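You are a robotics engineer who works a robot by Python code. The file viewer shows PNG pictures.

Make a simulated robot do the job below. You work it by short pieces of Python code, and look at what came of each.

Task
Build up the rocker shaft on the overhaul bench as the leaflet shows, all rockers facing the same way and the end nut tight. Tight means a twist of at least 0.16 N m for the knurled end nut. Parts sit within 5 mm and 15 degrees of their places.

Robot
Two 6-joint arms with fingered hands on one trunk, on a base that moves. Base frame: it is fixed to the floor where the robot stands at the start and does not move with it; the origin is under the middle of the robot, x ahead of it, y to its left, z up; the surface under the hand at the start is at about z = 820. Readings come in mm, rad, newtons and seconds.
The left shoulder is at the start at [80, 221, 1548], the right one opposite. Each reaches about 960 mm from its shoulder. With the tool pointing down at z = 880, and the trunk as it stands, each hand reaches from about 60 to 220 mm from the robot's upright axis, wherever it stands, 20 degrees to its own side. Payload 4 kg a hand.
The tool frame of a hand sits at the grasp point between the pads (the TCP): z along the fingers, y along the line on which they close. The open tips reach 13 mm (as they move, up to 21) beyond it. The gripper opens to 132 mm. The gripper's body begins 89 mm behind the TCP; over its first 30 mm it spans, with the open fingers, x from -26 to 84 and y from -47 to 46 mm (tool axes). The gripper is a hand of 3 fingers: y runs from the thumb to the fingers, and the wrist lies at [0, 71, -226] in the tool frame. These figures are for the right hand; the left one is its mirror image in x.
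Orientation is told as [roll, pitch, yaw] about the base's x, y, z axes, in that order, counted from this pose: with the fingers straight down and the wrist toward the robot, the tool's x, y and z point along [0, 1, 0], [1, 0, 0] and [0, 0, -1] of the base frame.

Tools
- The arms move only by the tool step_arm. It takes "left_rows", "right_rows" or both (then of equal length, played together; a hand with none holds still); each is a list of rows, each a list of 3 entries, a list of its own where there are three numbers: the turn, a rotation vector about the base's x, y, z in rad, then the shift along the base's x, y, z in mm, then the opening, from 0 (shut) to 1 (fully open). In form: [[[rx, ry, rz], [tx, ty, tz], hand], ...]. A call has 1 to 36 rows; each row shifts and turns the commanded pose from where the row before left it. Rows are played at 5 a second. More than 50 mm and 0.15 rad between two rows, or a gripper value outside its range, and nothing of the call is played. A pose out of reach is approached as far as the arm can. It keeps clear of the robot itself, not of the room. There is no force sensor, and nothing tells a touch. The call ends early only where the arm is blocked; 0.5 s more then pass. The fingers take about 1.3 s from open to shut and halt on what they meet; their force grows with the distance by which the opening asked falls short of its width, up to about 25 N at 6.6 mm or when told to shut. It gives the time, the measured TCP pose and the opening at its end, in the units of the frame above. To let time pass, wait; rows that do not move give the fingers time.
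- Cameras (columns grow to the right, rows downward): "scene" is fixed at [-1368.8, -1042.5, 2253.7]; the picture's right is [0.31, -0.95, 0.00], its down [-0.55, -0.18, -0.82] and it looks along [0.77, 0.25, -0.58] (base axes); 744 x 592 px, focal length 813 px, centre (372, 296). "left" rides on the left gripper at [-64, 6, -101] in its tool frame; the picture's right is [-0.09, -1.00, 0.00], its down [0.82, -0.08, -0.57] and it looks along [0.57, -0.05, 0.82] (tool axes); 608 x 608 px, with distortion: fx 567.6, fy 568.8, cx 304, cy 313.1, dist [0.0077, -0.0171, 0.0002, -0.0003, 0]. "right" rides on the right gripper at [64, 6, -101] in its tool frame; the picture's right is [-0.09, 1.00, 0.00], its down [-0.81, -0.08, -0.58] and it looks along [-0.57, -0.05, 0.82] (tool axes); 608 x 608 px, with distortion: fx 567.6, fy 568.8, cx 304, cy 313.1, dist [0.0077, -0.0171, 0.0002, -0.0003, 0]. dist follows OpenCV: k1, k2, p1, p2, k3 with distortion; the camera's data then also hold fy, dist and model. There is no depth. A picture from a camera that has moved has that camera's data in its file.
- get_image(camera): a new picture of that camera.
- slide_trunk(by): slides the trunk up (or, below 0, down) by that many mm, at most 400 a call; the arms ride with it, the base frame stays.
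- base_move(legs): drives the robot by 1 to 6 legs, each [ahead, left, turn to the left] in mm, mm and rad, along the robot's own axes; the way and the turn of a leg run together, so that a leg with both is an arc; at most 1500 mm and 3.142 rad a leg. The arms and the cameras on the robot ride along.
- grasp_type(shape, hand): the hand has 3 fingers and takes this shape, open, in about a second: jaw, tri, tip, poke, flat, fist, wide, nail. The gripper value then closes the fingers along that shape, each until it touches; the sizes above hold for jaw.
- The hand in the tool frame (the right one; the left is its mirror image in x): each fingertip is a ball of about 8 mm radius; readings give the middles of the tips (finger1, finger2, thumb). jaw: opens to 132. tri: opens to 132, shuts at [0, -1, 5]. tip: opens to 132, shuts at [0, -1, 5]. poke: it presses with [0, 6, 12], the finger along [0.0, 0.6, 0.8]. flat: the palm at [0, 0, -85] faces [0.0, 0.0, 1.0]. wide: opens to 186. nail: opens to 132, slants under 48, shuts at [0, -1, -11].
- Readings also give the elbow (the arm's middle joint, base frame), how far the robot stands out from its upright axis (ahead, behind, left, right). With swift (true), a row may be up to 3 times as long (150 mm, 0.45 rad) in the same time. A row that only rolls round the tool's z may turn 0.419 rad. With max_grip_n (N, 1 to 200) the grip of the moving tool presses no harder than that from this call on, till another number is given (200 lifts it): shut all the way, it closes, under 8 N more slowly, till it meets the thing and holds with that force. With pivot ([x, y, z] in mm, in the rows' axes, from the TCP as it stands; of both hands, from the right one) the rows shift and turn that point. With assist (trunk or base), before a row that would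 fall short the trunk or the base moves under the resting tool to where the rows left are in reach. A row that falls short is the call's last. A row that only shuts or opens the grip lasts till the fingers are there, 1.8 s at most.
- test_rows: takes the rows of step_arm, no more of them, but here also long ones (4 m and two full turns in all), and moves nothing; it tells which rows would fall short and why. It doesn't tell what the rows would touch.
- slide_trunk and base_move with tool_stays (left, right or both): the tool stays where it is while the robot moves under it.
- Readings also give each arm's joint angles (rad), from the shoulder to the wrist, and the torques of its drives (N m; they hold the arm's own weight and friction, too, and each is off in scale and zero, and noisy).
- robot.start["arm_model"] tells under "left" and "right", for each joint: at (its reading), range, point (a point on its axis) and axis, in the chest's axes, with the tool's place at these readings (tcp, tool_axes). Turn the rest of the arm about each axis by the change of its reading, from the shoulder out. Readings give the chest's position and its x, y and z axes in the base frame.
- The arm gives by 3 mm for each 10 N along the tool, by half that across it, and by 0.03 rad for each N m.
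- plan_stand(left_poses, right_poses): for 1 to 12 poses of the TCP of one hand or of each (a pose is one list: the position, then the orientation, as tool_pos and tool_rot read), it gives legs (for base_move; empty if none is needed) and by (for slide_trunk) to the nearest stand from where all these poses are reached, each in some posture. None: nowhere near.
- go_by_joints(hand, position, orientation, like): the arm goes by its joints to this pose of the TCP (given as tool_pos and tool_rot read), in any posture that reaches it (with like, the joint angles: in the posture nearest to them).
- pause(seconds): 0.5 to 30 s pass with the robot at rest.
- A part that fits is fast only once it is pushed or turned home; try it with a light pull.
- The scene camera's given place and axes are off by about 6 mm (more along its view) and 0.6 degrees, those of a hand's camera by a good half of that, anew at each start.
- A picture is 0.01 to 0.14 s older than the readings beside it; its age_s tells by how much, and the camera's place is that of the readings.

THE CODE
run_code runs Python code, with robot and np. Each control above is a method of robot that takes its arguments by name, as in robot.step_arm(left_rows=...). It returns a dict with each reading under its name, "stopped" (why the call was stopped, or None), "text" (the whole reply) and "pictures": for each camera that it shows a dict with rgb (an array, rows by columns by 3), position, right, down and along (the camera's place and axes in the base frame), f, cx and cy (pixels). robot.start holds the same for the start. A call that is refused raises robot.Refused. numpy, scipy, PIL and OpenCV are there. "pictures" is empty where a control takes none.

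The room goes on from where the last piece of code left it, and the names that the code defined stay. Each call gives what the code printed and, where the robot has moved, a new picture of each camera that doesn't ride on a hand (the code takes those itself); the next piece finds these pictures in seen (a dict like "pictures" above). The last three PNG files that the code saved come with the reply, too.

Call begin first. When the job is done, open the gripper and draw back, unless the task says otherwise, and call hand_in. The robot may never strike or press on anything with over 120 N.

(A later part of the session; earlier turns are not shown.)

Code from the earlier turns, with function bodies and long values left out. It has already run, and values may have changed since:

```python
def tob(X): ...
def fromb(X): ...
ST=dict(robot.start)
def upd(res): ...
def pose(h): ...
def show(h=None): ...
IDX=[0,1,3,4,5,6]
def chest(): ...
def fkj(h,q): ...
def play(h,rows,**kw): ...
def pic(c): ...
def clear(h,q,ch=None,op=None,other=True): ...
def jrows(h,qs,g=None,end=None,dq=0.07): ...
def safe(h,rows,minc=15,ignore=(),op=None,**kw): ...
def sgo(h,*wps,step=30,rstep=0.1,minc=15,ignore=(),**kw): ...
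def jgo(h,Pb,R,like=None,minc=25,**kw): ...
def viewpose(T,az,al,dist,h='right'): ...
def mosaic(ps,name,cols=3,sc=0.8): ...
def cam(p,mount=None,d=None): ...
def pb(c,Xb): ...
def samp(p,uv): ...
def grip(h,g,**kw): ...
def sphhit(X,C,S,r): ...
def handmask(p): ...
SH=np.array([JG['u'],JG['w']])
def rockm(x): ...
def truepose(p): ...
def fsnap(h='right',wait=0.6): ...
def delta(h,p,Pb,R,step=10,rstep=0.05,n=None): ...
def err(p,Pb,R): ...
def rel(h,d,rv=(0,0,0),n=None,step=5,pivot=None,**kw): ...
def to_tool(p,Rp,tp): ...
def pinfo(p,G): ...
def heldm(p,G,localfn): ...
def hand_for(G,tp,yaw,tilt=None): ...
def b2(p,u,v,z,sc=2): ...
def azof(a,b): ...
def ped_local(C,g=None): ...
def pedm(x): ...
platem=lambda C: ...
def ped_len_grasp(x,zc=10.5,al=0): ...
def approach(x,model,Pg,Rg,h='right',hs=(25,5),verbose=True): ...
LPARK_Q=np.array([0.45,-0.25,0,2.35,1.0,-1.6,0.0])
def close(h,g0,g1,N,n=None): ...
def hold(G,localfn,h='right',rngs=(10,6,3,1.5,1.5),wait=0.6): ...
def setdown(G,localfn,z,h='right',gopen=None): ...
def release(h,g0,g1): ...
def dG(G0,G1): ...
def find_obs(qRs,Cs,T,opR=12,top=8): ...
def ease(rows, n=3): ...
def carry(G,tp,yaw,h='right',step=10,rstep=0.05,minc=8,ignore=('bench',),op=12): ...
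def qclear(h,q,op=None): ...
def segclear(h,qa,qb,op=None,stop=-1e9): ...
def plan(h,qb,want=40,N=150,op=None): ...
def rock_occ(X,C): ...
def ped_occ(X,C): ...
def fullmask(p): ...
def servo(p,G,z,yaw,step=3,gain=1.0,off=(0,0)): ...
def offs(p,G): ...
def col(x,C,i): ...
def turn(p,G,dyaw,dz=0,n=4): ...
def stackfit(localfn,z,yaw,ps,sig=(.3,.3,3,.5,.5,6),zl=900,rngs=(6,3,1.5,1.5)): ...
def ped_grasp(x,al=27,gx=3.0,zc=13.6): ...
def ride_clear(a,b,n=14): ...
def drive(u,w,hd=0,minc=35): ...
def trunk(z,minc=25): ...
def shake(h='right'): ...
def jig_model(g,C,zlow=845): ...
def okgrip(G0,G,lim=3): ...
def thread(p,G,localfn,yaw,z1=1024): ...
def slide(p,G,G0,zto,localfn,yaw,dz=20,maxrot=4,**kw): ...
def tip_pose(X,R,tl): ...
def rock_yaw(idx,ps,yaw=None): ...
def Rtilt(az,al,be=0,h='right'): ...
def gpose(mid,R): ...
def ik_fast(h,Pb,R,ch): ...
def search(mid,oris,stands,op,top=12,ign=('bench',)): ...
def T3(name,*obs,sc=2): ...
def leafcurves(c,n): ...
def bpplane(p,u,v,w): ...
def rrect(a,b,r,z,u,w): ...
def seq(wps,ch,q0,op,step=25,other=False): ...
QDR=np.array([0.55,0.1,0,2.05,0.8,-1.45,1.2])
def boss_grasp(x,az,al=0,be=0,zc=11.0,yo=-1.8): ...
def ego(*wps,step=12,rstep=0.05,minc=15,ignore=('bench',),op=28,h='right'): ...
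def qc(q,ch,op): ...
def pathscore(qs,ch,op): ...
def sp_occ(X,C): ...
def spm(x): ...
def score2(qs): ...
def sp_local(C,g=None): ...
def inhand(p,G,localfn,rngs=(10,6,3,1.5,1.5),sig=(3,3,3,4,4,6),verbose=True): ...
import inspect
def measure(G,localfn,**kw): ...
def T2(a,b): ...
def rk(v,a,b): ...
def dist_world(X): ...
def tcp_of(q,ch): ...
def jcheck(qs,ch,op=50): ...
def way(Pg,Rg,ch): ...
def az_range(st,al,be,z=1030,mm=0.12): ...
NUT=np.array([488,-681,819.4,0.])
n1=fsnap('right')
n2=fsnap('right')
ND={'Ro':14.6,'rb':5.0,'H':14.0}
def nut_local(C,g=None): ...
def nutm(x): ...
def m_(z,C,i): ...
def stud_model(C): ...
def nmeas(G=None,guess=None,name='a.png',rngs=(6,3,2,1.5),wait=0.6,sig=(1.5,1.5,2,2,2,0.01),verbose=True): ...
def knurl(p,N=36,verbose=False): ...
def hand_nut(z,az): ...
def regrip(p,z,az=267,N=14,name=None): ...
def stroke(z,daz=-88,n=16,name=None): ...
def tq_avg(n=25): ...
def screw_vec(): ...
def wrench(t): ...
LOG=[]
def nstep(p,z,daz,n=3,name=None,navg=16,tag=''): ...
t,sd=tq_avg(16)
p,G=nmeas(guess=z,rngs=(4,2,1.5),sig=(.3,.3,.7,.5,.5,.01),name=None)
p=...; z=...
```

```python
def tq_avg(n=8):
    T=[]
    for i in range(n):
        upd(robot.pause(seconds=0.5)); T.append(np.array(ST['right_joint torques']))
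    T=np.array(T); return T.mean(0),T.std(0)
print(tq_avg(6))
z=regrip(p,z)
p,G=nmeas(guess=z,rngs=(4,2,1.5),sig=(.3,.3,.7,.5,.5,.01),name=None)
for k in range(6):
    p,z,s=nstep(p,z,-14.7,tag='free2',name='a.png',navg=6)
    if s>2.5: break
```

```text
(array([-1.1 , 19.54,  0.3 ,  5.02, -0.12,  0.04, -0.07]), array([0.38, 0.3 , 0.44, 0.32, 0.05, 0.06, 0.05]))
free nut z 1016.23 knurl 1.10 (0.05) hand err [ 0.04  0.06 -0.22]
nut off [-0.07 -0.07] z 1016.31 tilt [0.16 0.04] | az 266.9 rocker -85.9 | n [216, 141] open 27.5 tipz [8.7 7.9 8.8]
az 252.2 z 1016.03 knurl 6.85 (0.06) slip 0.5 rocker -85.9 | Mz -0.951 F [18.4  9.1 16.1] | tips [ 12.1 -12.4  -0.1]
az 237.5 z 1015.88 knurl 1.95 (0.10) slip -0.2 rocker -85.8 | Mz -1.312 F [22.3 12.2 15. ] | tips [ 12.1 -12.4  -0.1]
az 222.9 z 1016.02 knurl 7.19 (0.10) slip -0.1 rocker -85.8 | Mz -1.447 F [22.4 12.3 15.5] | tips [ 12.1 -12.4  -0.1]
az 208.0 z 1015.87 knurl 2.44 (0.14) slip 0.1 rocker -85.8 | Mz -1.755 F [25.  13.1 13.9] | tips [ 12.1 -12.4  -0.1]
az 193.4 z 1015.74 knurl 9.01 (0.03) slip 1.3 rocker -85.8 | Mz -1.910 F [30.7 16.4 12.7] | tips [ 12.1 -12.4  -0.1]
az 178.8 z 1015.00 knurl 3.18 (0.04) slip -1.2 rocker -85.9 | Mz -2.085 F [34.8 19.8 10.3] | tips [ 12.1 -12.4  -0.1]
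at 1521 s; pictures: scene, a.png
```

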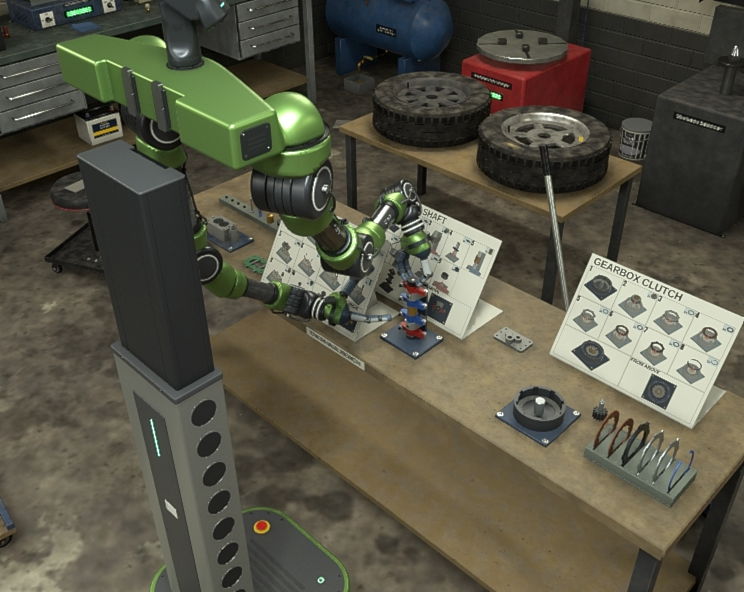

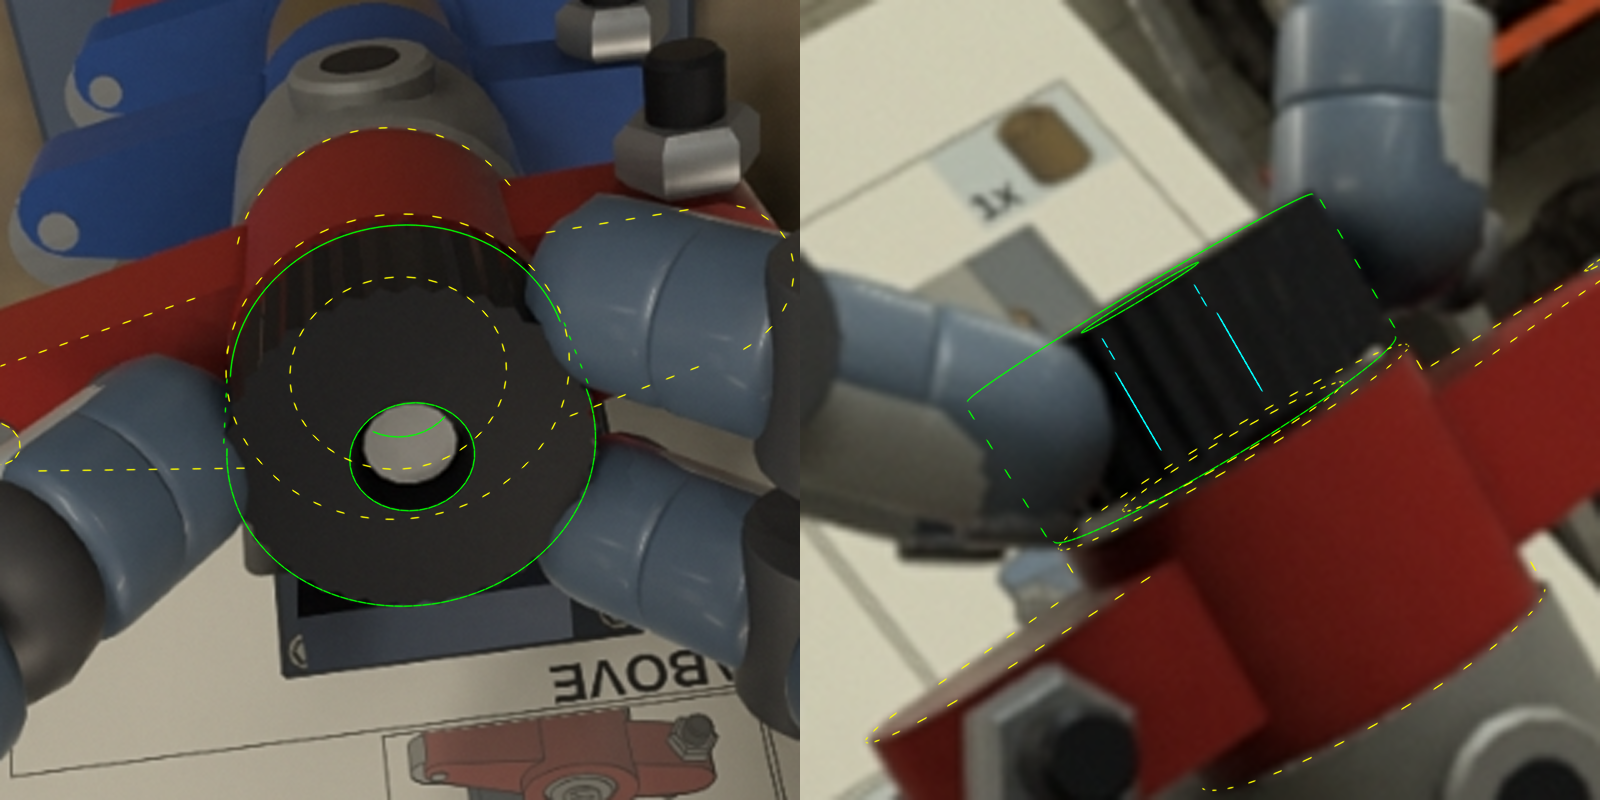

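```python
src=inspect.getsource(nmeas).replace("if tp[2]<1027: h[na-40:na]=True","if tp[2]<1027: h[na-40:na]=True\n        if i==1 and tp[2]<1017: h[:na]|=X[:na,2]<tp[2]+3; h[na:ns[1]]|=X[na:ns[1],2]>1013; h[ns[2]:]=True")
exec(src)
def knurl(p,N=36):
    Rp,tp=p['nut']; c=cam(p); C=tob(c['position']); a=np.radians(np.arange(0,360,0.5)); d=np.stack([np.cos(a),np.sin(a),0*a],1)
    from scipy.ndimage import gaussian_filter1d as gf
    cs=d[:,:2]@((C-tp)[:2]/np.linalg.norm((C-tp)[:2])); S,r=handmask(p); I=lambda Y:samp(p,pb(c,Y)[:,None])[:,0]**2; tot=0
    for h,sel in ((ND['H'],cs<-0.4),(0,cs>0.55),(ND['H'],cs>0.6)):
        X=tp+d*ND['Ro']+[0,0,h]; Xi=X-1.3*d; Xo=X+1.3*d; ok=sel&~sphhit(Xo,C,S,r-1)
        Im,Ii,Io=I(X),I(Xi),I(Xo); con=gf(Io-Ii,10,axis=0,mode='wrap'); v=((Im-gf(Im,12,axis=0,mode='wrap'))*con).sum(1)/((con**2).sum(1)+100)
        tot+=-(v*np.exp(1j*N*a))[ok].sum()/200
    return (np.degrees(np.angle(tot))/N)%(360/N),abs(tot)
z=regrip(p,1015.87); z=1015.87
p,G=nmeas(guess=z,rngs=(4,2,1.5),sig=(.3,.3,.7,.5,.5,.01),name=None)
cum=0
for k in range(12):
    p,z,s=nstep(p,z,-7.35,n=2,tag='seat',name='a.png',navg=6); cum+=s
    if cum>5: break
print(cum)
```

```text
free nut z 1015.69 knurl 3.27 (0.29) hand err [ 0.38  0.46 -0.61]
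nut off [-0.01 -0.06] z 1015.79 tilt [0.06 0.3 ] | az 266.8 rocker -85.9 | n [213, 89] open 28.6 tipz [9.5 8.2 8.9]
az 259.4 z 1015.54 knurl 6.35 (0.28) slip 0.8 rocker -85.9 | Mz -0.664 F [19.3  9.2 18.5] | tips [ 11.7 -11.8  -0.1]
az 252.3 z 1015.56 knurl 1.79 (0.30) slip 2.5 rocker -85.8 | Mz -0.956 F [19.5 10.2 18.2] | tips [ 11.9 -11.8  -0.1]
az 245.0 z 1015.41 knurl 6.68 (0.29) slip 2.2 rocker -85.8 | Mz -1.126 F [19.1 10.5 18.2] | tips [ 12.8 -11.8  -0.1]
5.454666651032749
at 1543 s; pictures: scene, a.png
```

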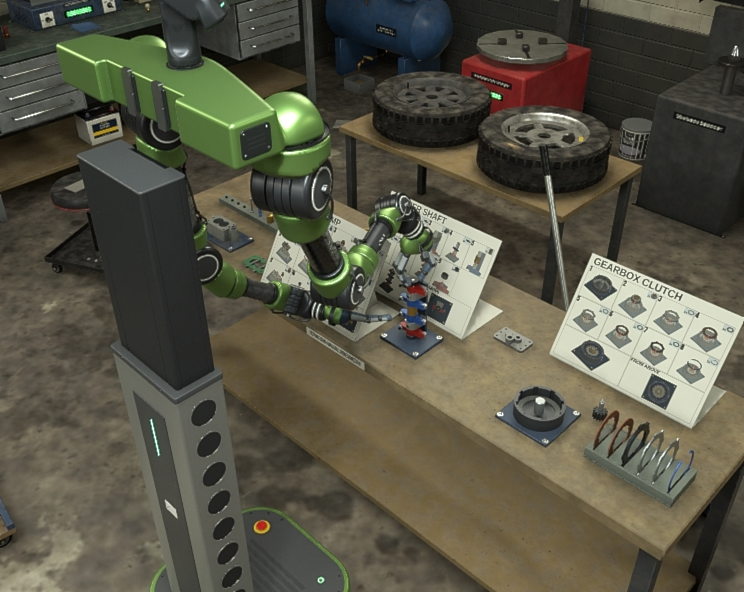

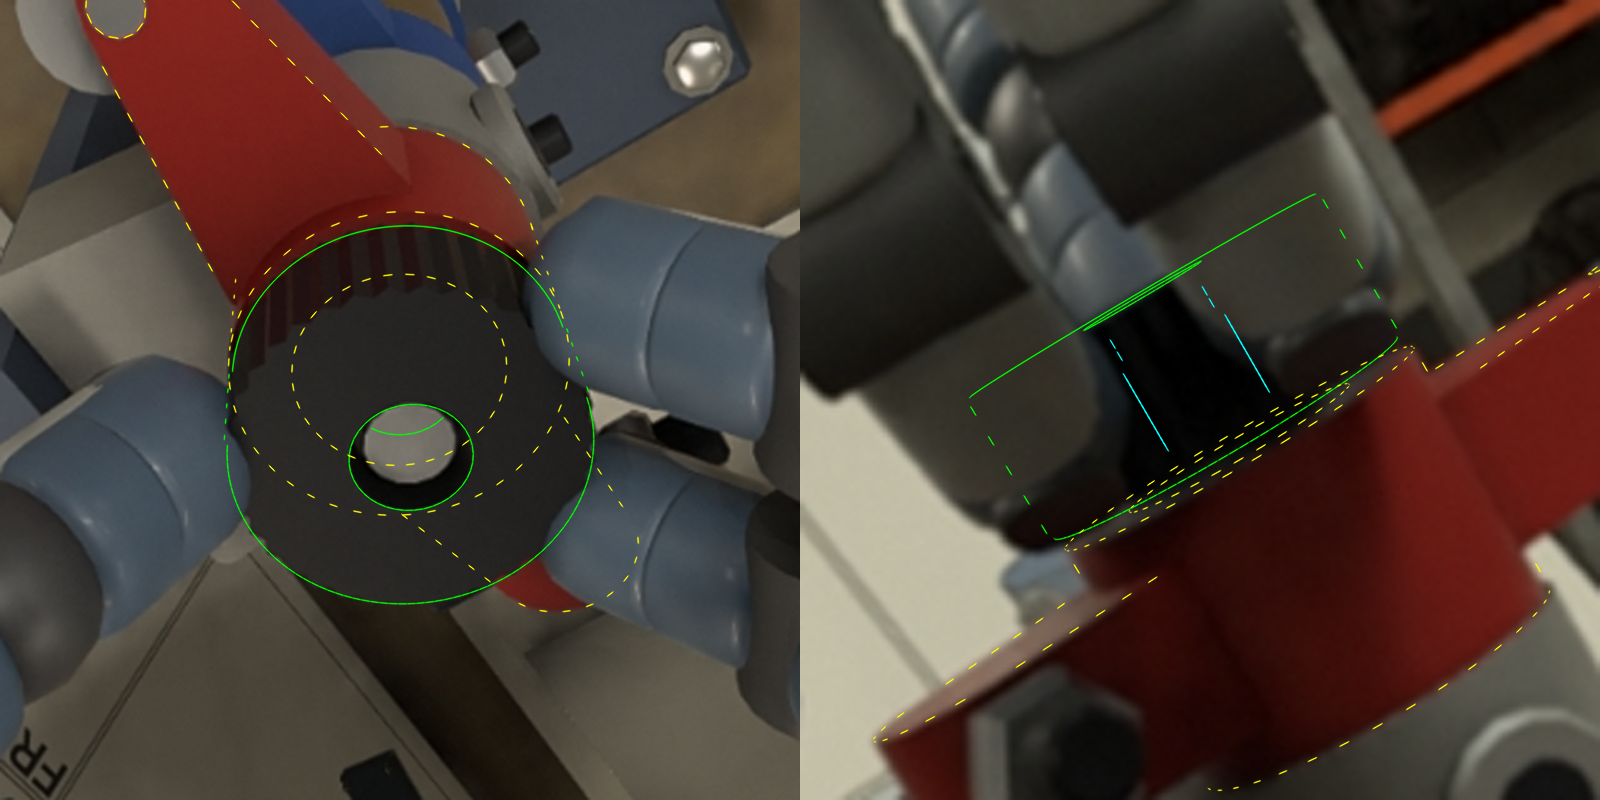

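```python
B_=np.array([(l[1],l[5][5]) for l in LOG if l[0] in('free1','free2')]); Wt=np.array([1 if l[0]=='free1' else 2.4 for l in LOG if l[0] in('free1','free2')])
cf=np.polyfit(B_[:,0]-220,B_[:,1],2,w=Wt); base=lambda az:np.polyval(cf,az-220); print('baseline resid',B_[:,1]-base(B_[:,0]))
for l in LOG[-3:]: print(round(l[1],1),'twist',round(base(l[1])-l[5][5],3))
for k in range(5):
    p,z,s=nstep(p,z,-6,n=2,tag='seat',name='a.png',navg=12); cum+=s
    tw=base(p['az'])-LOG[-1][5][5]; print('      twist over baseline %.3f, nut turned %.1f'%(tw,6-s))
    if tw>0.4 or s>5.3: break
```

```text
baseline resid [ 0.18  0.01  0.06 -0.06 -0.1   0.05 -0.01 -0.07  0.06 -0.02  0.02 -0.01]
259.4 twist -0.115
252.3 twist 0.018
245.0 twist 0.033
az 239.2 z 1015.17 knurl 3.36 (0.32) slip 2.5 rocker -85.8 | Mz -1.286 F [21.4 11.2 15.5] | tips [ 12.8 -11.8  -0.1]
      twist over baseline 0.076, nut turned 3.5
az 233.2 z 1015.18 knurl 0.15 (0.40) slip 2.8 rocker -85.9 | Mz -1.536 F [19.6 12.7 15.3] | tips [ 11.8 -12.7  -0.1]
      twist over baseline 0.210, nut turned 3.2
az 227.2 z 1015.34 knurl 7.55 (0.42) slip 3.3 rocker -85.9 | Mz -1.656 F [21.  12.1 15.2] | tips [ 11.5 -12.7  -0.1]
      twist over baseline 0.222, nut turned 2.7
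az 221.2 z 1015.46 knurl 7.06 (0.42) slip 5.6 rocker -85.9 | Mz -1.646 F [23.8 13.7 14.8] | tips [ 11.5 -12.   -0.1]
      twist over baseline 0.109, nut turned 0.4
at 1573 s; pictures: scene, a.png
```

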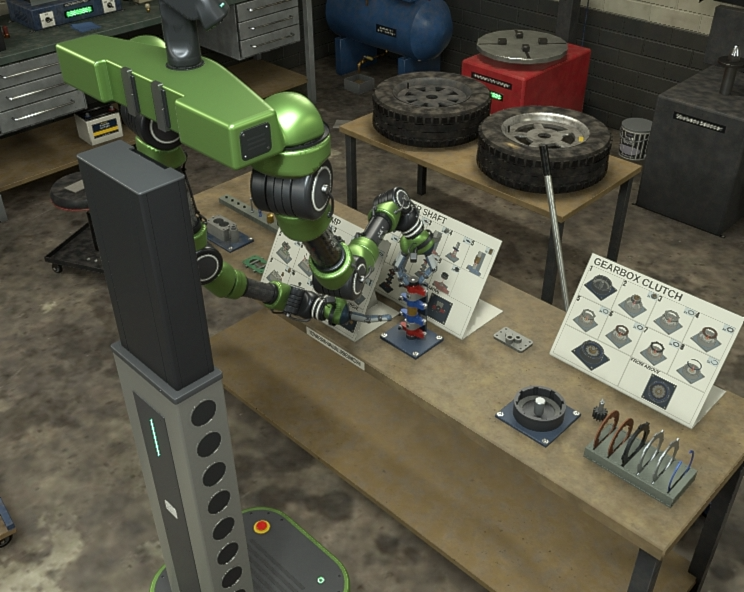

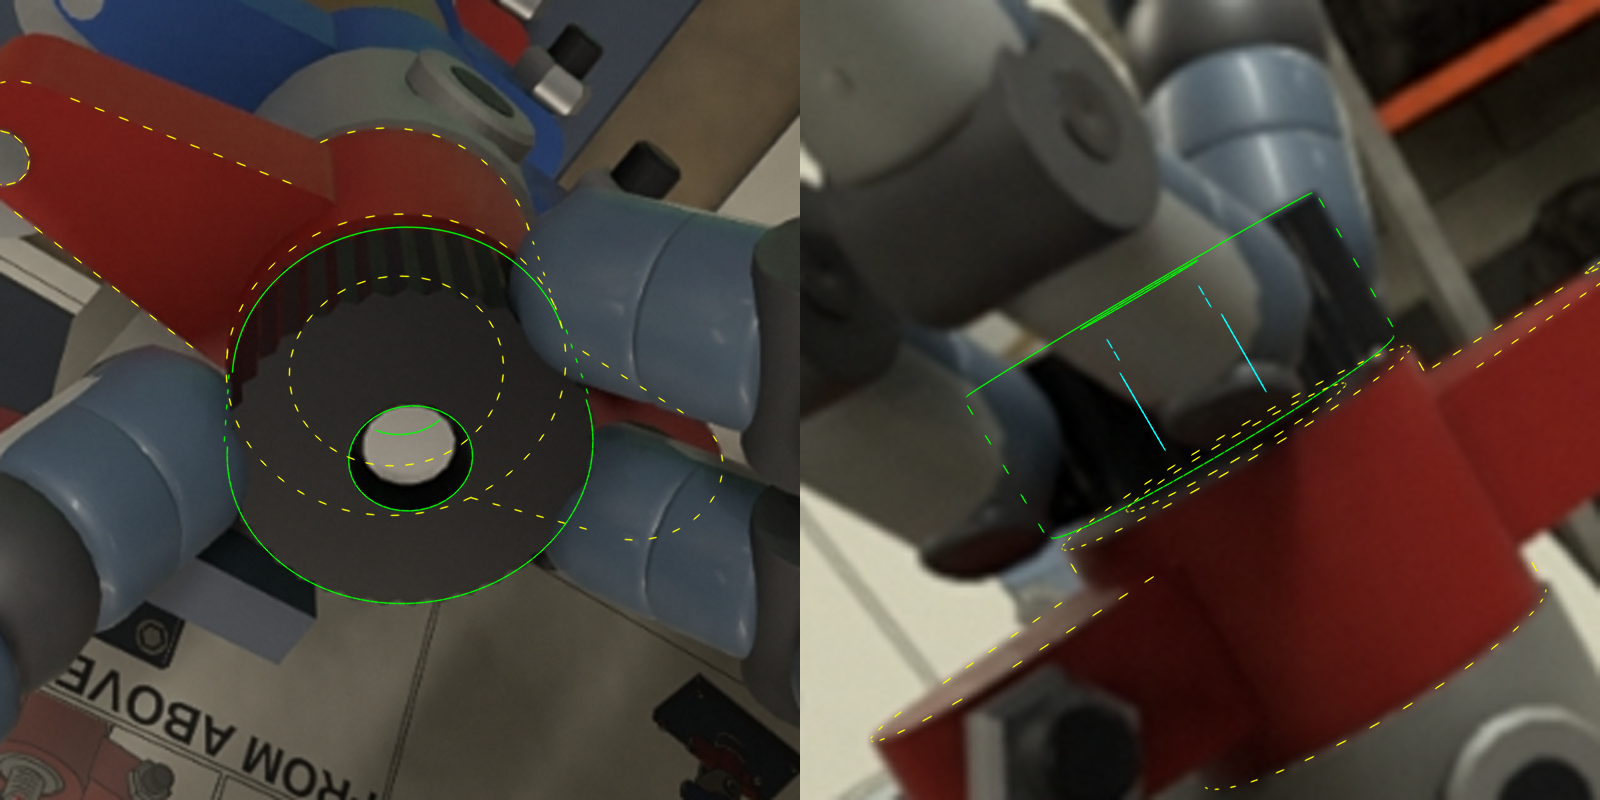

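```python
z=regrip(p,1015.5,N=25); z=1015.5
upd(robot.pause(seconds=1.0))
p,G=nmeas(guess=z,rngs=(4,2,1.5),sig=(.3,.3,.7,.5,.5,.01),name=None); print(knurl(p))
tot=0; still=0
for k in range(11):
    p,z,s=nstep(p,z,-6,n=2,tag='tight',name='a.png',navg=12); tot+=6-s
    tw=base(p['az'])-LOG[-1][5][5]; print('      twist over baseline %.3f, nut turned %.1f, total %.1f, opening %.1f'%(tw,6-s,tot,ST['right_opening']))
    still=still+1 if (s>5.2 and k>2) else 0
    if tw>0.42 or still>=2 or abs(p['ryaw']+85.9)>3: break
```

```text
free nut z 1015.55 knurl 7.18 (0.31) hand err [ 0.71 -0.22 -0.14]
nut off [-0.   -0.04] z 1015.71 tilt [-0.01  0.46] | az 266.9 rocker -86.0 | n [211, 89] open 27.5 tipz [9.1 9.  8.4]
(np.float64(7.326111473750837), np.float64(0.2496024597036142))
az 261.7 z 1015.59 knurl 6.61 (0.27) slip 4.5 rocker -86.0 | Mz -0.888 F [21.2  7.7 16.5] | tips [ 11.2 -12.    0.5]
      twist over baseline 0.163, nut turned 1.5, total 1.5, opening 27.5
az 255.6 z 1015.36 knurl 2.59 (0.28) slip 2.1 rocker -85.9 | Mz -1.105 F [23.9  9.  18.6] | tips [ 12.2 -12.    0.5]
      twist over baseline 0.239, nut turned 3.9, total 5.4, opening 27.5
az 249.8 z 1015.53 knurl 7.86 (0.28) slip 1.1 rocker -85.9 | Mz -1.253 F [25.9 11.1 15.8] | tips [ 12.2 -12.    0.5]
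      twist over baseline 0.260, nut turned 4.9, total 10.4, opening 27.4
az 243.9 z 1015.39 knurl 8.20 (0.29) slip 6.2 rocker -85.8 | Mz -1.273 F [27.9 11.9 16.9] | tips [ 11.4 -12.    0.5]
      twist over baseline 0.157, nut turned -0.2, total 10.2, opening 27.7
az 238.0 z 1015.41 knurl 8.30 (0.38) slip 6.0 rocker -85.9 | Mz -1.554 F [27.7 14.3 17.1] | tips [ 12.4 -12.    0.5]
      twist over baseline 0.320, nut turned 0.0, total 10.2, opening 26.9
at 1620 s; pictures: scene, a.png
```

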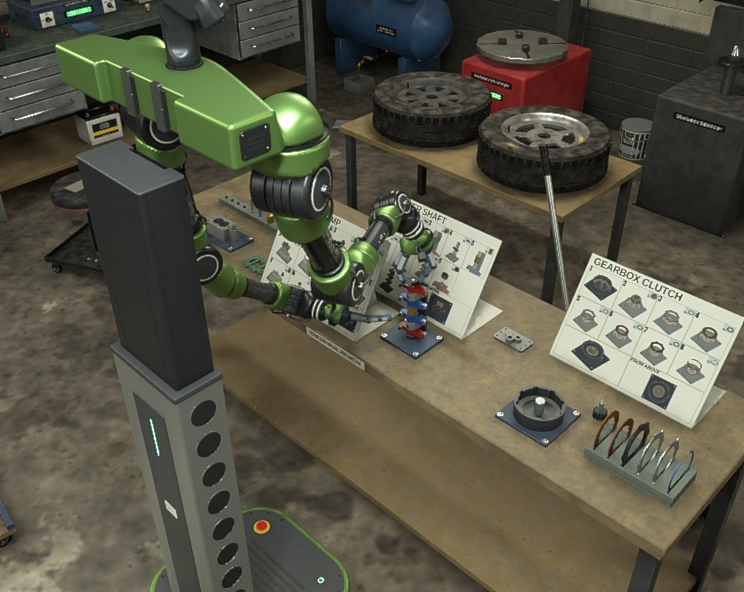

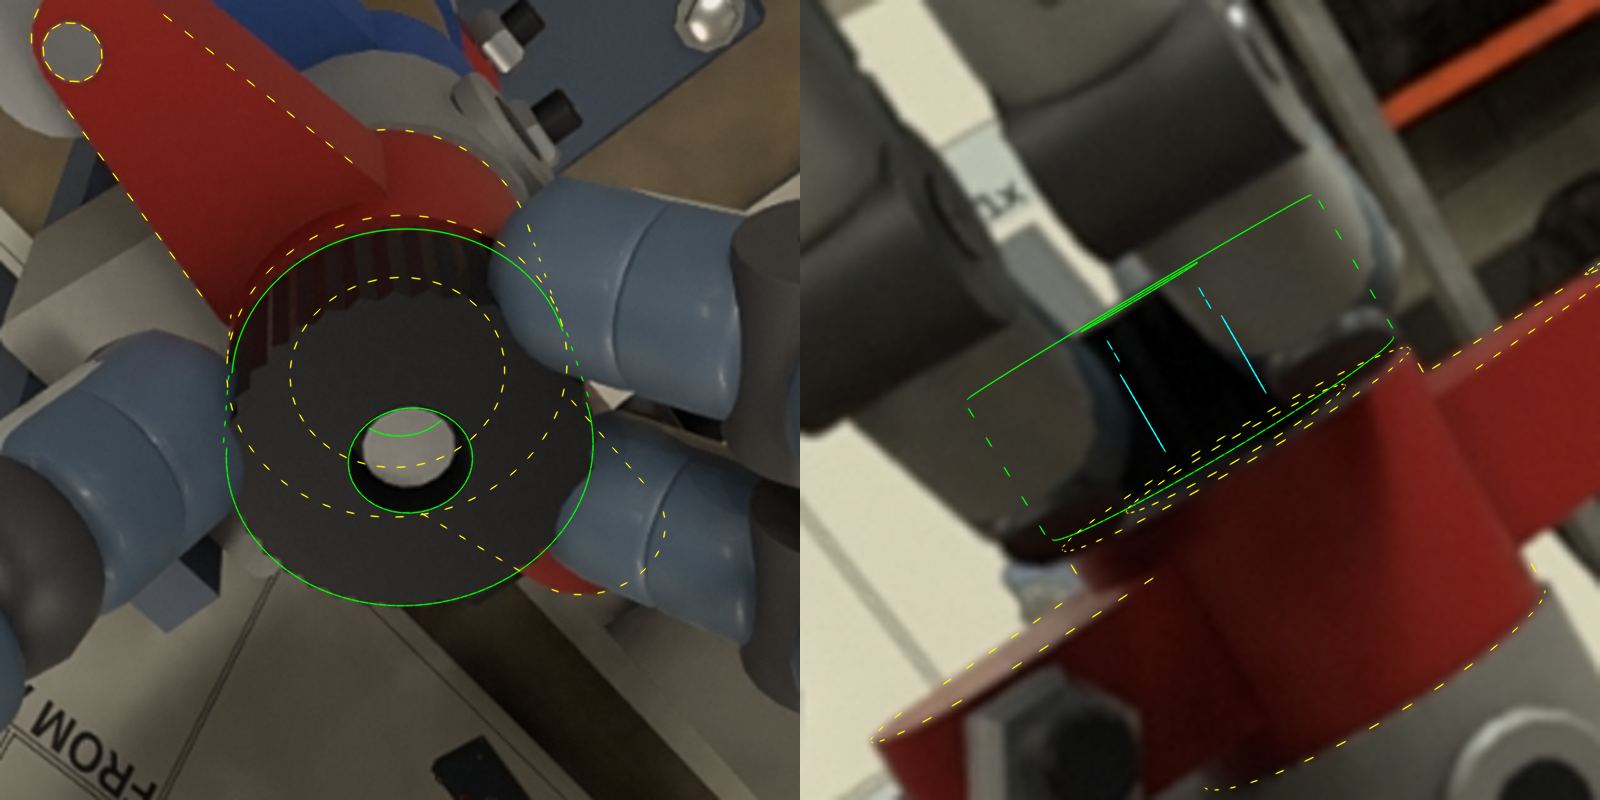

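```python
azs=[]
for k in range(4):
    p,z,s=nstep(p,1015.5,-6,n=2,tag='tight',name='b.png',navg=24)
    print('      twist over baseline %.3f, nut turned %.1f, opening %.1f tipz %s'%(base(p['az'])-LOG[-1][5][5],6-s,ST['right_opening'],np.round(p['T'][:,2],1)))
    if abs(p['ryaw']+85.9)>3: break
release('right',0.19,0.32)
turn(p,None,267-p['az'],n=8)
p,_=nmeas(guess=1015.5,rngs=(4,2,1.5),sig=(.2,.2,.5,.3,.3,.01),name='a.png'); print(knurl(p))
for k in range(9):
    turn(p,None,-6 if k else -5.3,n=2); p,_=nmeas(guess=1015.5,rngs=(4,2,1.5),sig=(.2,.2,.5,.3,.3,.01),name=None,verbose=False)
    t,sd=tq_avg(16); w=wrench(t); LOG.append(('open',p['az'],0,knurl(p)[0],0,w,t))
    print('open az %.1f Mz %.3f F %s  vs free-running baseline %.3f  knurl %.2f'%(p['az'],w[5],np.round(w[:3],1),base(p['az']),LOG[-1][3]))
O_=np.array([(l[1],l[5][5]) for l in LOG if l[0]=='open']); co=np.polyfit(O_[:,0]-220,O_[:,1],2)
for tag in ('free1','free2','seat','tight'): print(tag,[(round(l[1]),round(float(np.polyval(co,l[1]-220)-l[5][5]),2)) for l in LOG if l[0]==tag and l[1]>205])
```

```text
az 231.7 z 1015.29 knurl 8.08 (0.42) slip 6.1 rocker -85.8 | Mz -1.650 F [30.6 16.  15.8] | tips [ 11.9 -12.    0.5]
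      twist over baseline 0.297, nut turned -0.1, opening 26.9 tipz [8.8 8.8 9.1]
az 225.8 z 1015.66 knurl 8.15 (0.31) slip 6.0 rocker -85.8 | Mz -1.762 F [34.  19.5 15.4] | tips [ 12.1 -12.    0.5]
      twist over baseline 0.304, nut turned 0.0, opening 26.9 tipz [8.  8.5 8.4]
az 220.0 z 1015.57 knurl 7.96 (0.41) slip 5.7 rocker -85.8 | Mz -1.887 F [34.6 19.7 14.8] | tips [ 12.4 -12.    0.5]
      twist over baseline 0.331, nut turned 0.3, opening 26.4 tipz [8.4 8.7 8.5]
az 213.9 z 1015.03 knurl 7.92 (0.39) slip 6.0 rocker -85.9 | Mz -1.971 F [37.1 21.9 14.8] | tips [ 12.5 -12.    0.5]
      twist over baseline 0.320, nut turned -0.0, opening 26.8 tipz [8.3 8.9 9. ]
nut off [-0.01  0.05] z 1015.55 tilt [0.02 0.14] | az 266.0 rocker -85.9 | n [278, 99] open 43.4 tipz [9.1 9.2 6.8]
(np.float64(8.215303898284677), np.float64(0.2398682695733687))
open az 261.0 Mz -0.693 F [22.4  9.6 14.7]  vs free-running baseline -0.741  knurl 8.38
open az 255.0 Mz -0.801 F [21.9  9.3 15.1]  vs free-running baseline -0.879  knurl 7.99
open az 249.0 Mz -0.926 F [21.5  9.8 15.2]  vs free-running baseline -1.010  knurl 8.24
open az 243.1 Mz -1.108 F [23.7 10.6 14.8]  vs free-running baseline -1.133  knurl 7.94
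open az 237.0 Mz -1.148 F [24.  10.6 14.1]  vs free-running baseline -1.254  knurl 8.05
open az 231.1 Mz -1.296 F [24.6 11.3 14.4]  vs free-running baseline -1.365  knurl 8.14
open az 225.1 Mz -1.392 F [24.9 11.6 14.3]  vs free-running baseline -1.471  knurl 7.77
open az 219.0 Mz -1.411 F [25.2 11.8 14.3]  vs free-running baseline -1.571  knurl 7.79
open az 213.0 Mz -1.597 F [27.8 12.8 13.2]  vs free-running baseline -1.666  knurl 7.91
free1 [(252, -0.12), (238, 0.07), (223, 0.04), (208, 0.17)]
free2 [(252, 0.08), (237, 0.15), (223, 0.03), (208, 0.12)]
seat [(259, -0.06), (252, 0.08), (245, 0.1), (239, 0.15), (233, 0.29), (227, 0.31), (221, 0.21)]
tight [(262, 0.22), (256, 0.3), (250, 0.33), (244, 0.23), (238, 0.4), (232, 0.38), (226, 0.4), (220, 0.43), (214, 0.42)]
at 1766 s; pictures: scene, b.png, a.png
```

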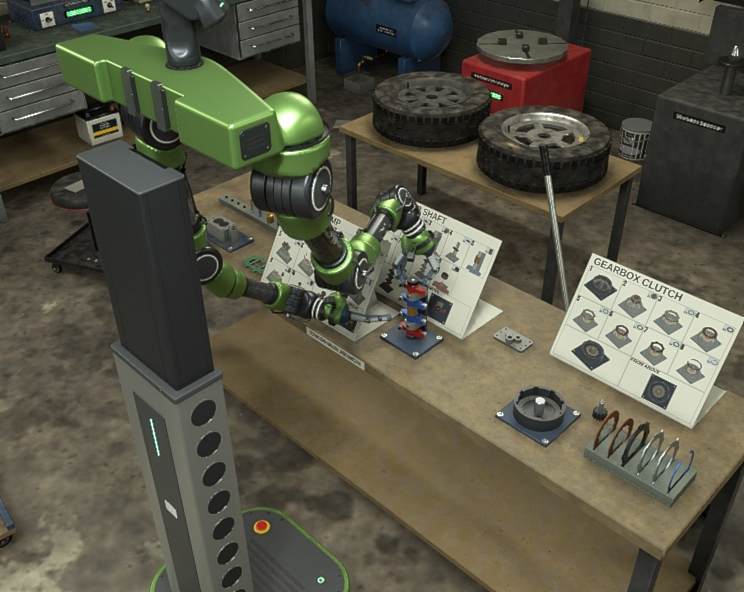

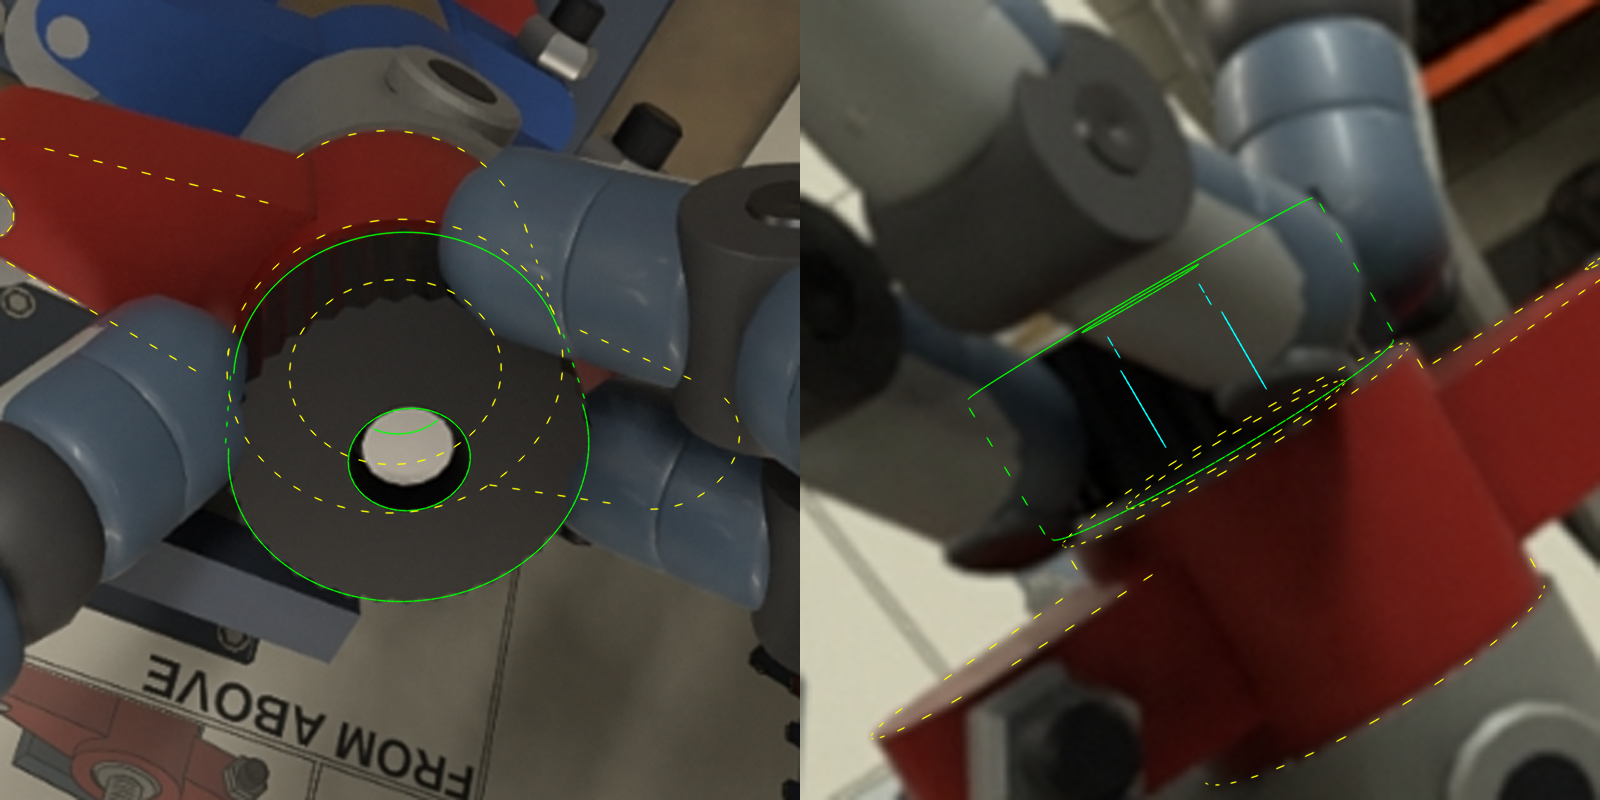

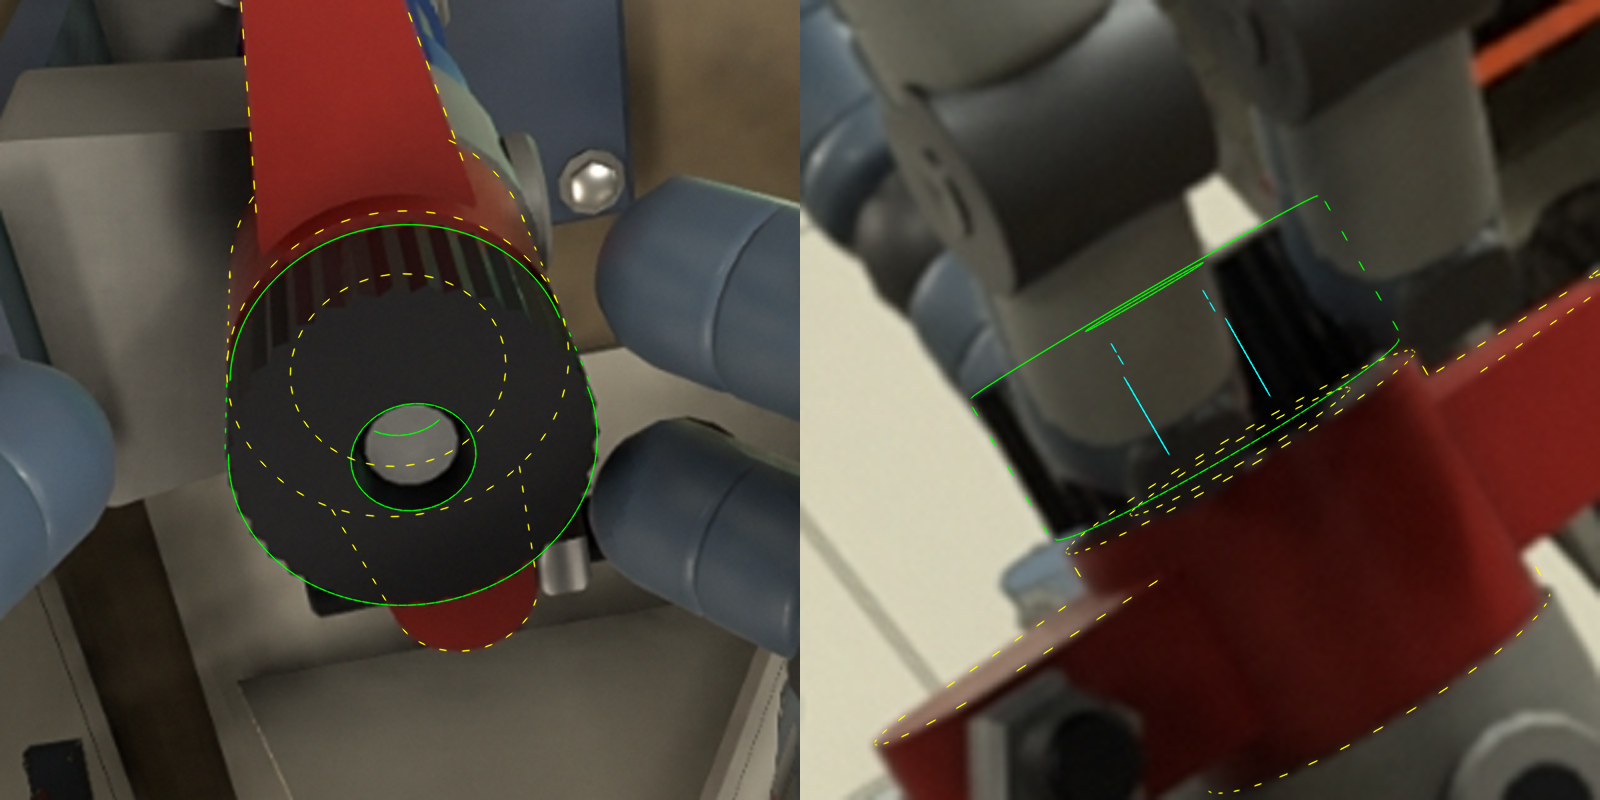

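```python
rel('right',[0,0,40],n=8)
grip('right',1.0)
ok=safe('left',jrows('left',plan('left',LPARK_Q)),25)
finals=[]
for T,az,al,dist in [((SH[0],SH[1],935),195,-28,270),((SH[0],SH[1],935),250,-15,270)]:
    Pb,R=viewpose(T,az,al,dist)
    if jgo('right',Pb,R,minc=15): finals.append(fsnap('right'))
print(len(finals))
for i in (0,1,2,4,5,6): print(i,end=' '); rock_yaw(i,finals)
mosaic([np.rot90(np.asarray(v['rgb']),2) for v in finals],'b.png',len(finals),1.45)
```

```text
plan clearance 39 via 1
left n 25 q [ 0.45 -0.25  2.35  1.   -1.6  -0.  ] err 0.0 mar 0.22 jump 0.07 {'other': 35, 'gp': 59}
right n 12 q [-0.6  -0.11  1.77 -0.81 -1.51 -1.06] err 0.1 mar 0.38 jump 0.07 {'stack': 12, 'gp': 40, 'shaft': 50, 'post': 59}
REFUSED by own check 0.05472393275819833 {'stack': 12.409793970972263}
right n 12 q [-0.09  0.06  1.73 -0.11 -1.06 -2.58] err 0.1 mar 0.42 jump 0.07 {'stack': 31, 'gp': 53, 'shaft': 55}
1
0 seated: off [ 0.65 -0.09] z 847.02 yaw -84.1 tilt [0.21 0.04]
1 seated: off [0.21 0.26] z 869.84 yaw 3.7 tilt [ 0.37 -0.18]
2 seated: off [0.34 0.13] z 893.31 yaw -89.9 tilt [0.39 0.7 ]
4 seated: off [-0.06  0.17] z 946.37 yaw -88.5 tilt [-0.2  0.5]
5 seated: off [-0.    0.29] z 968.15 yaw 0.5 tilt [0.43 0.21]
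6 seated: off [-0.38  0.28] z 992.17 yaw -86.5 tilt [-0.41  0.31]
at 1778 s; pictures: scene, a.png, b.png
```

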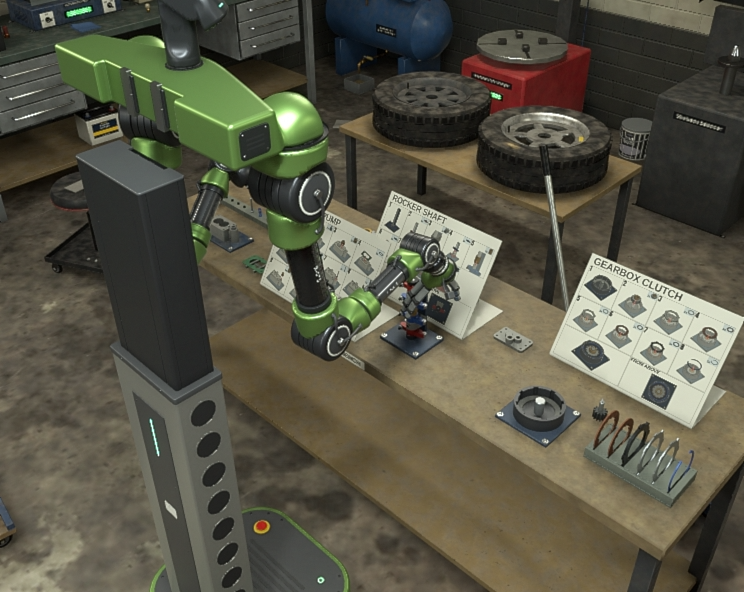

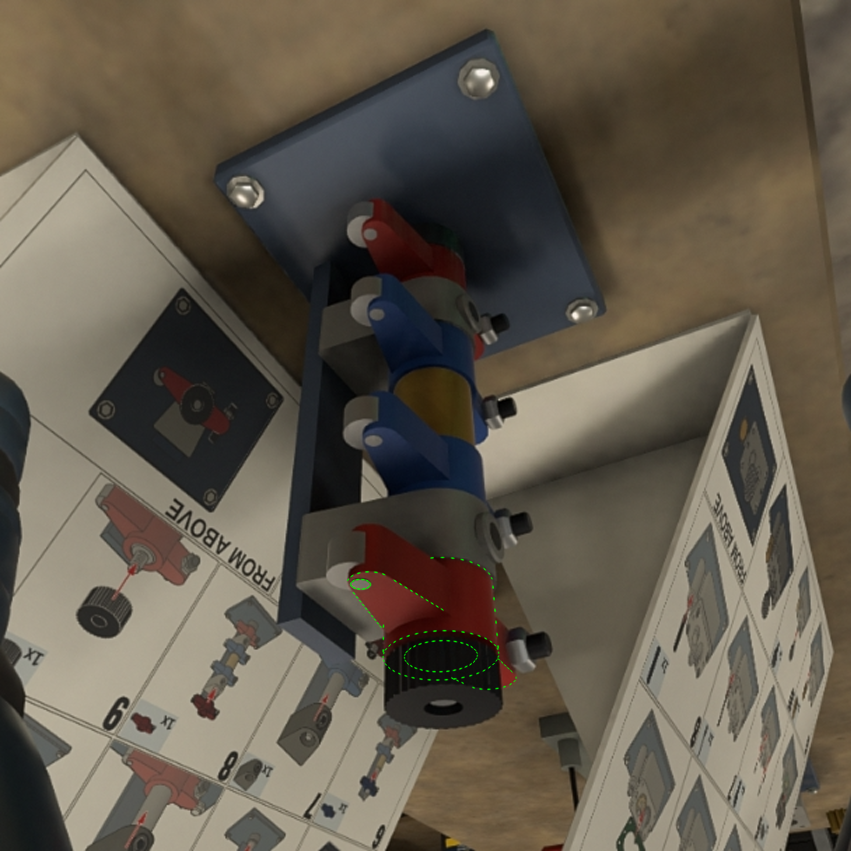

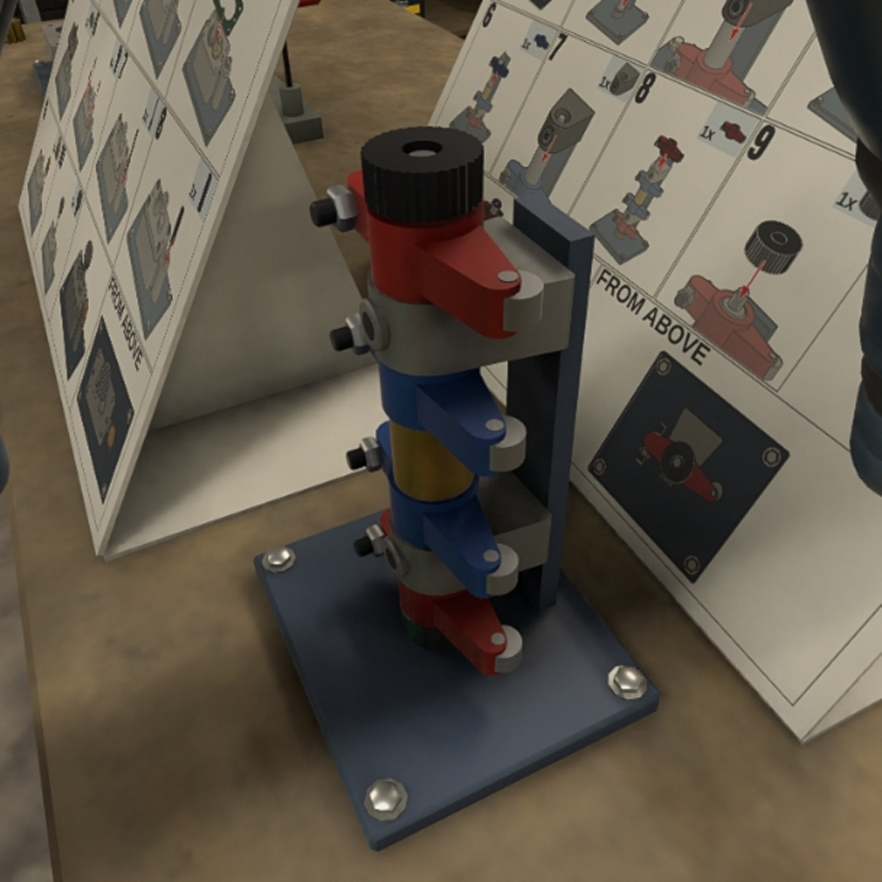

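```python
ok=sgo('right',(tob(pose('right')[0])+[-30,-70,90],None),minc=20)
ok=safe('right',jrows('right',plan('right',QDR,want=60)),35)
ok=drive(-40,-120,0)
upd(robot.pause(seconds=2)); s=pic('scene'); s0=robot.start['pictures']['scene']
show()
a=np.asarray(s0['rgb']).astype('uint8')[150:592,120:744]; b=np.asarray(s['rgb']).astype('uint8')[150:592,120:744]
mosaic([a,b],'a.png',2,1.45)
print({k:round(v) for h in ('left','right') for k,v in clear(h,np.array(ST[h+'_joint angles'])).items() if v<200})
```

```text
right n 4 q [ 0.09  0.04  2.02  0.02 -1.32 -2.78] err 0.0 mar 0.22 jump 0.08 {}
plan clearance 165 via 0
right n 57 q [ 0.55  0.1   2.05  0.8  -1.45  1.2 ] err 0.0 mar 0.29 jump 0.07 {}
{}
base [ -40.  -125.6    0.5] None
left pos [ 467.1 -122.7 1287.2] bench [ 471.92  102.62 1287.2 ] rot [-1.502, -0.762, 0.784] open 131.8 q [0.459, -0.257, 0.0, 2.354, 1.004, -1.602, -0.012]
right pos [ 244.2 -739.9 1222.9] bench [ 553.36 -548.52 1222.9 ] rot [0.912, -0.072, -2.396] open 131.7 q [0.555, 0.087, 0.0, 2.061, 0.805, -1.452, 1.196]
t 1796.2 stopped None base [-92.6, -89.9, -0.469] chest [-90.0, -94.4, 1580.4]
{}
at 1796 s; pictures: scene, a.png
```

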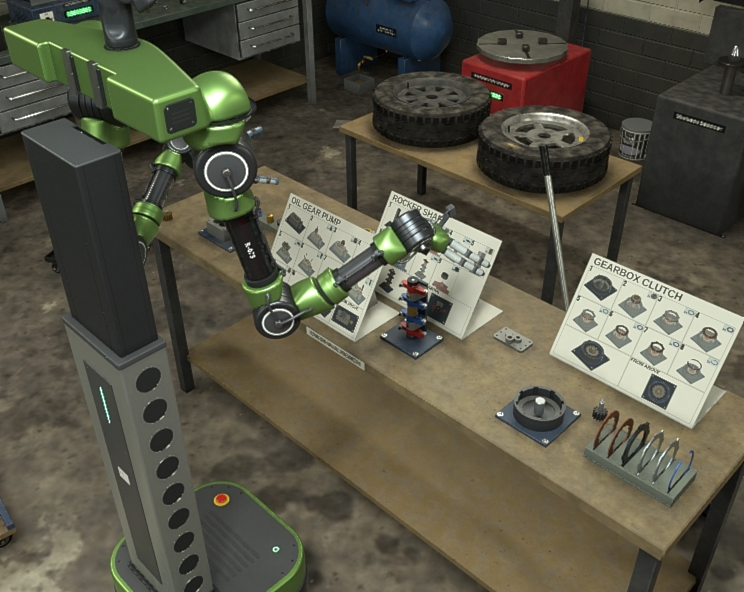

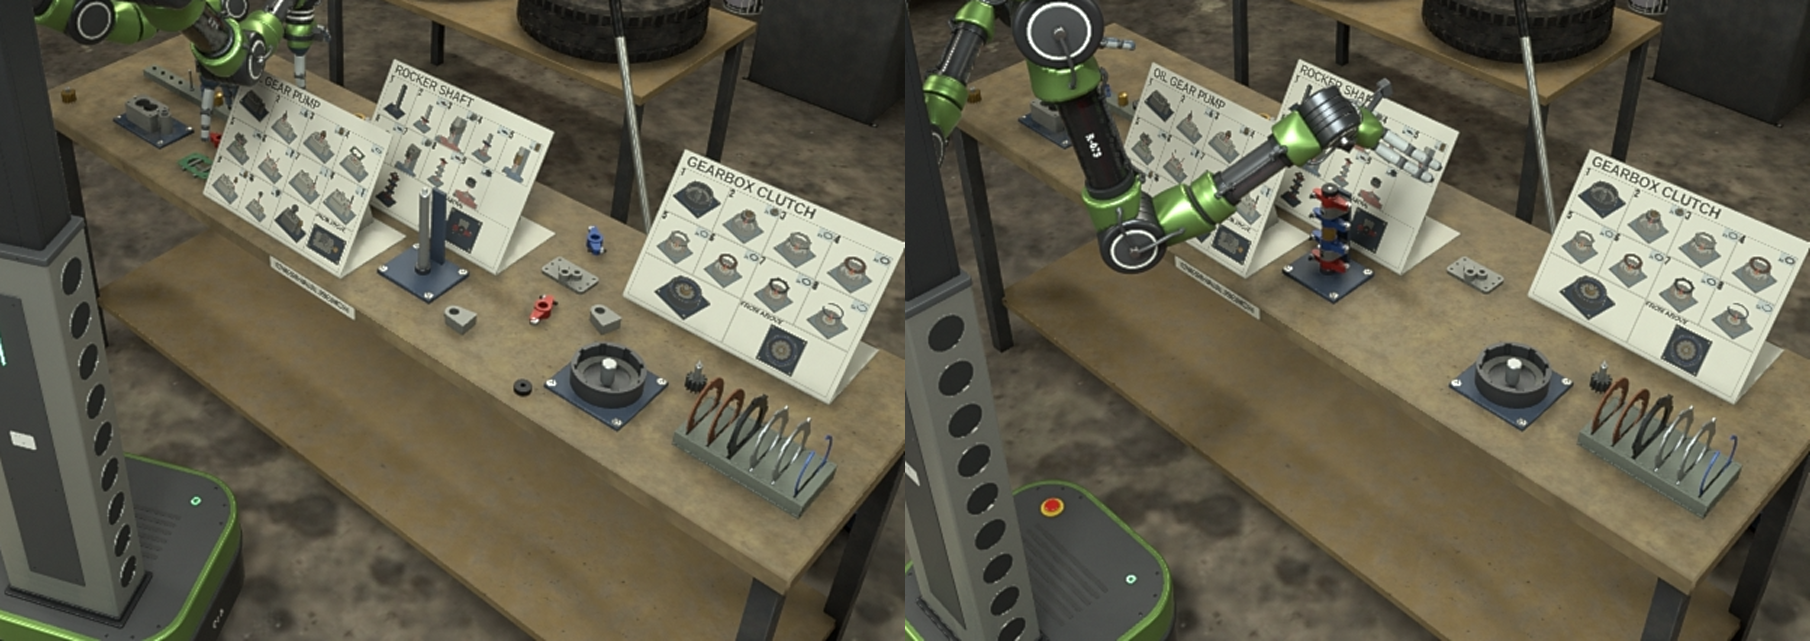

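Request:
hand_in()

```text
Handed in.
```

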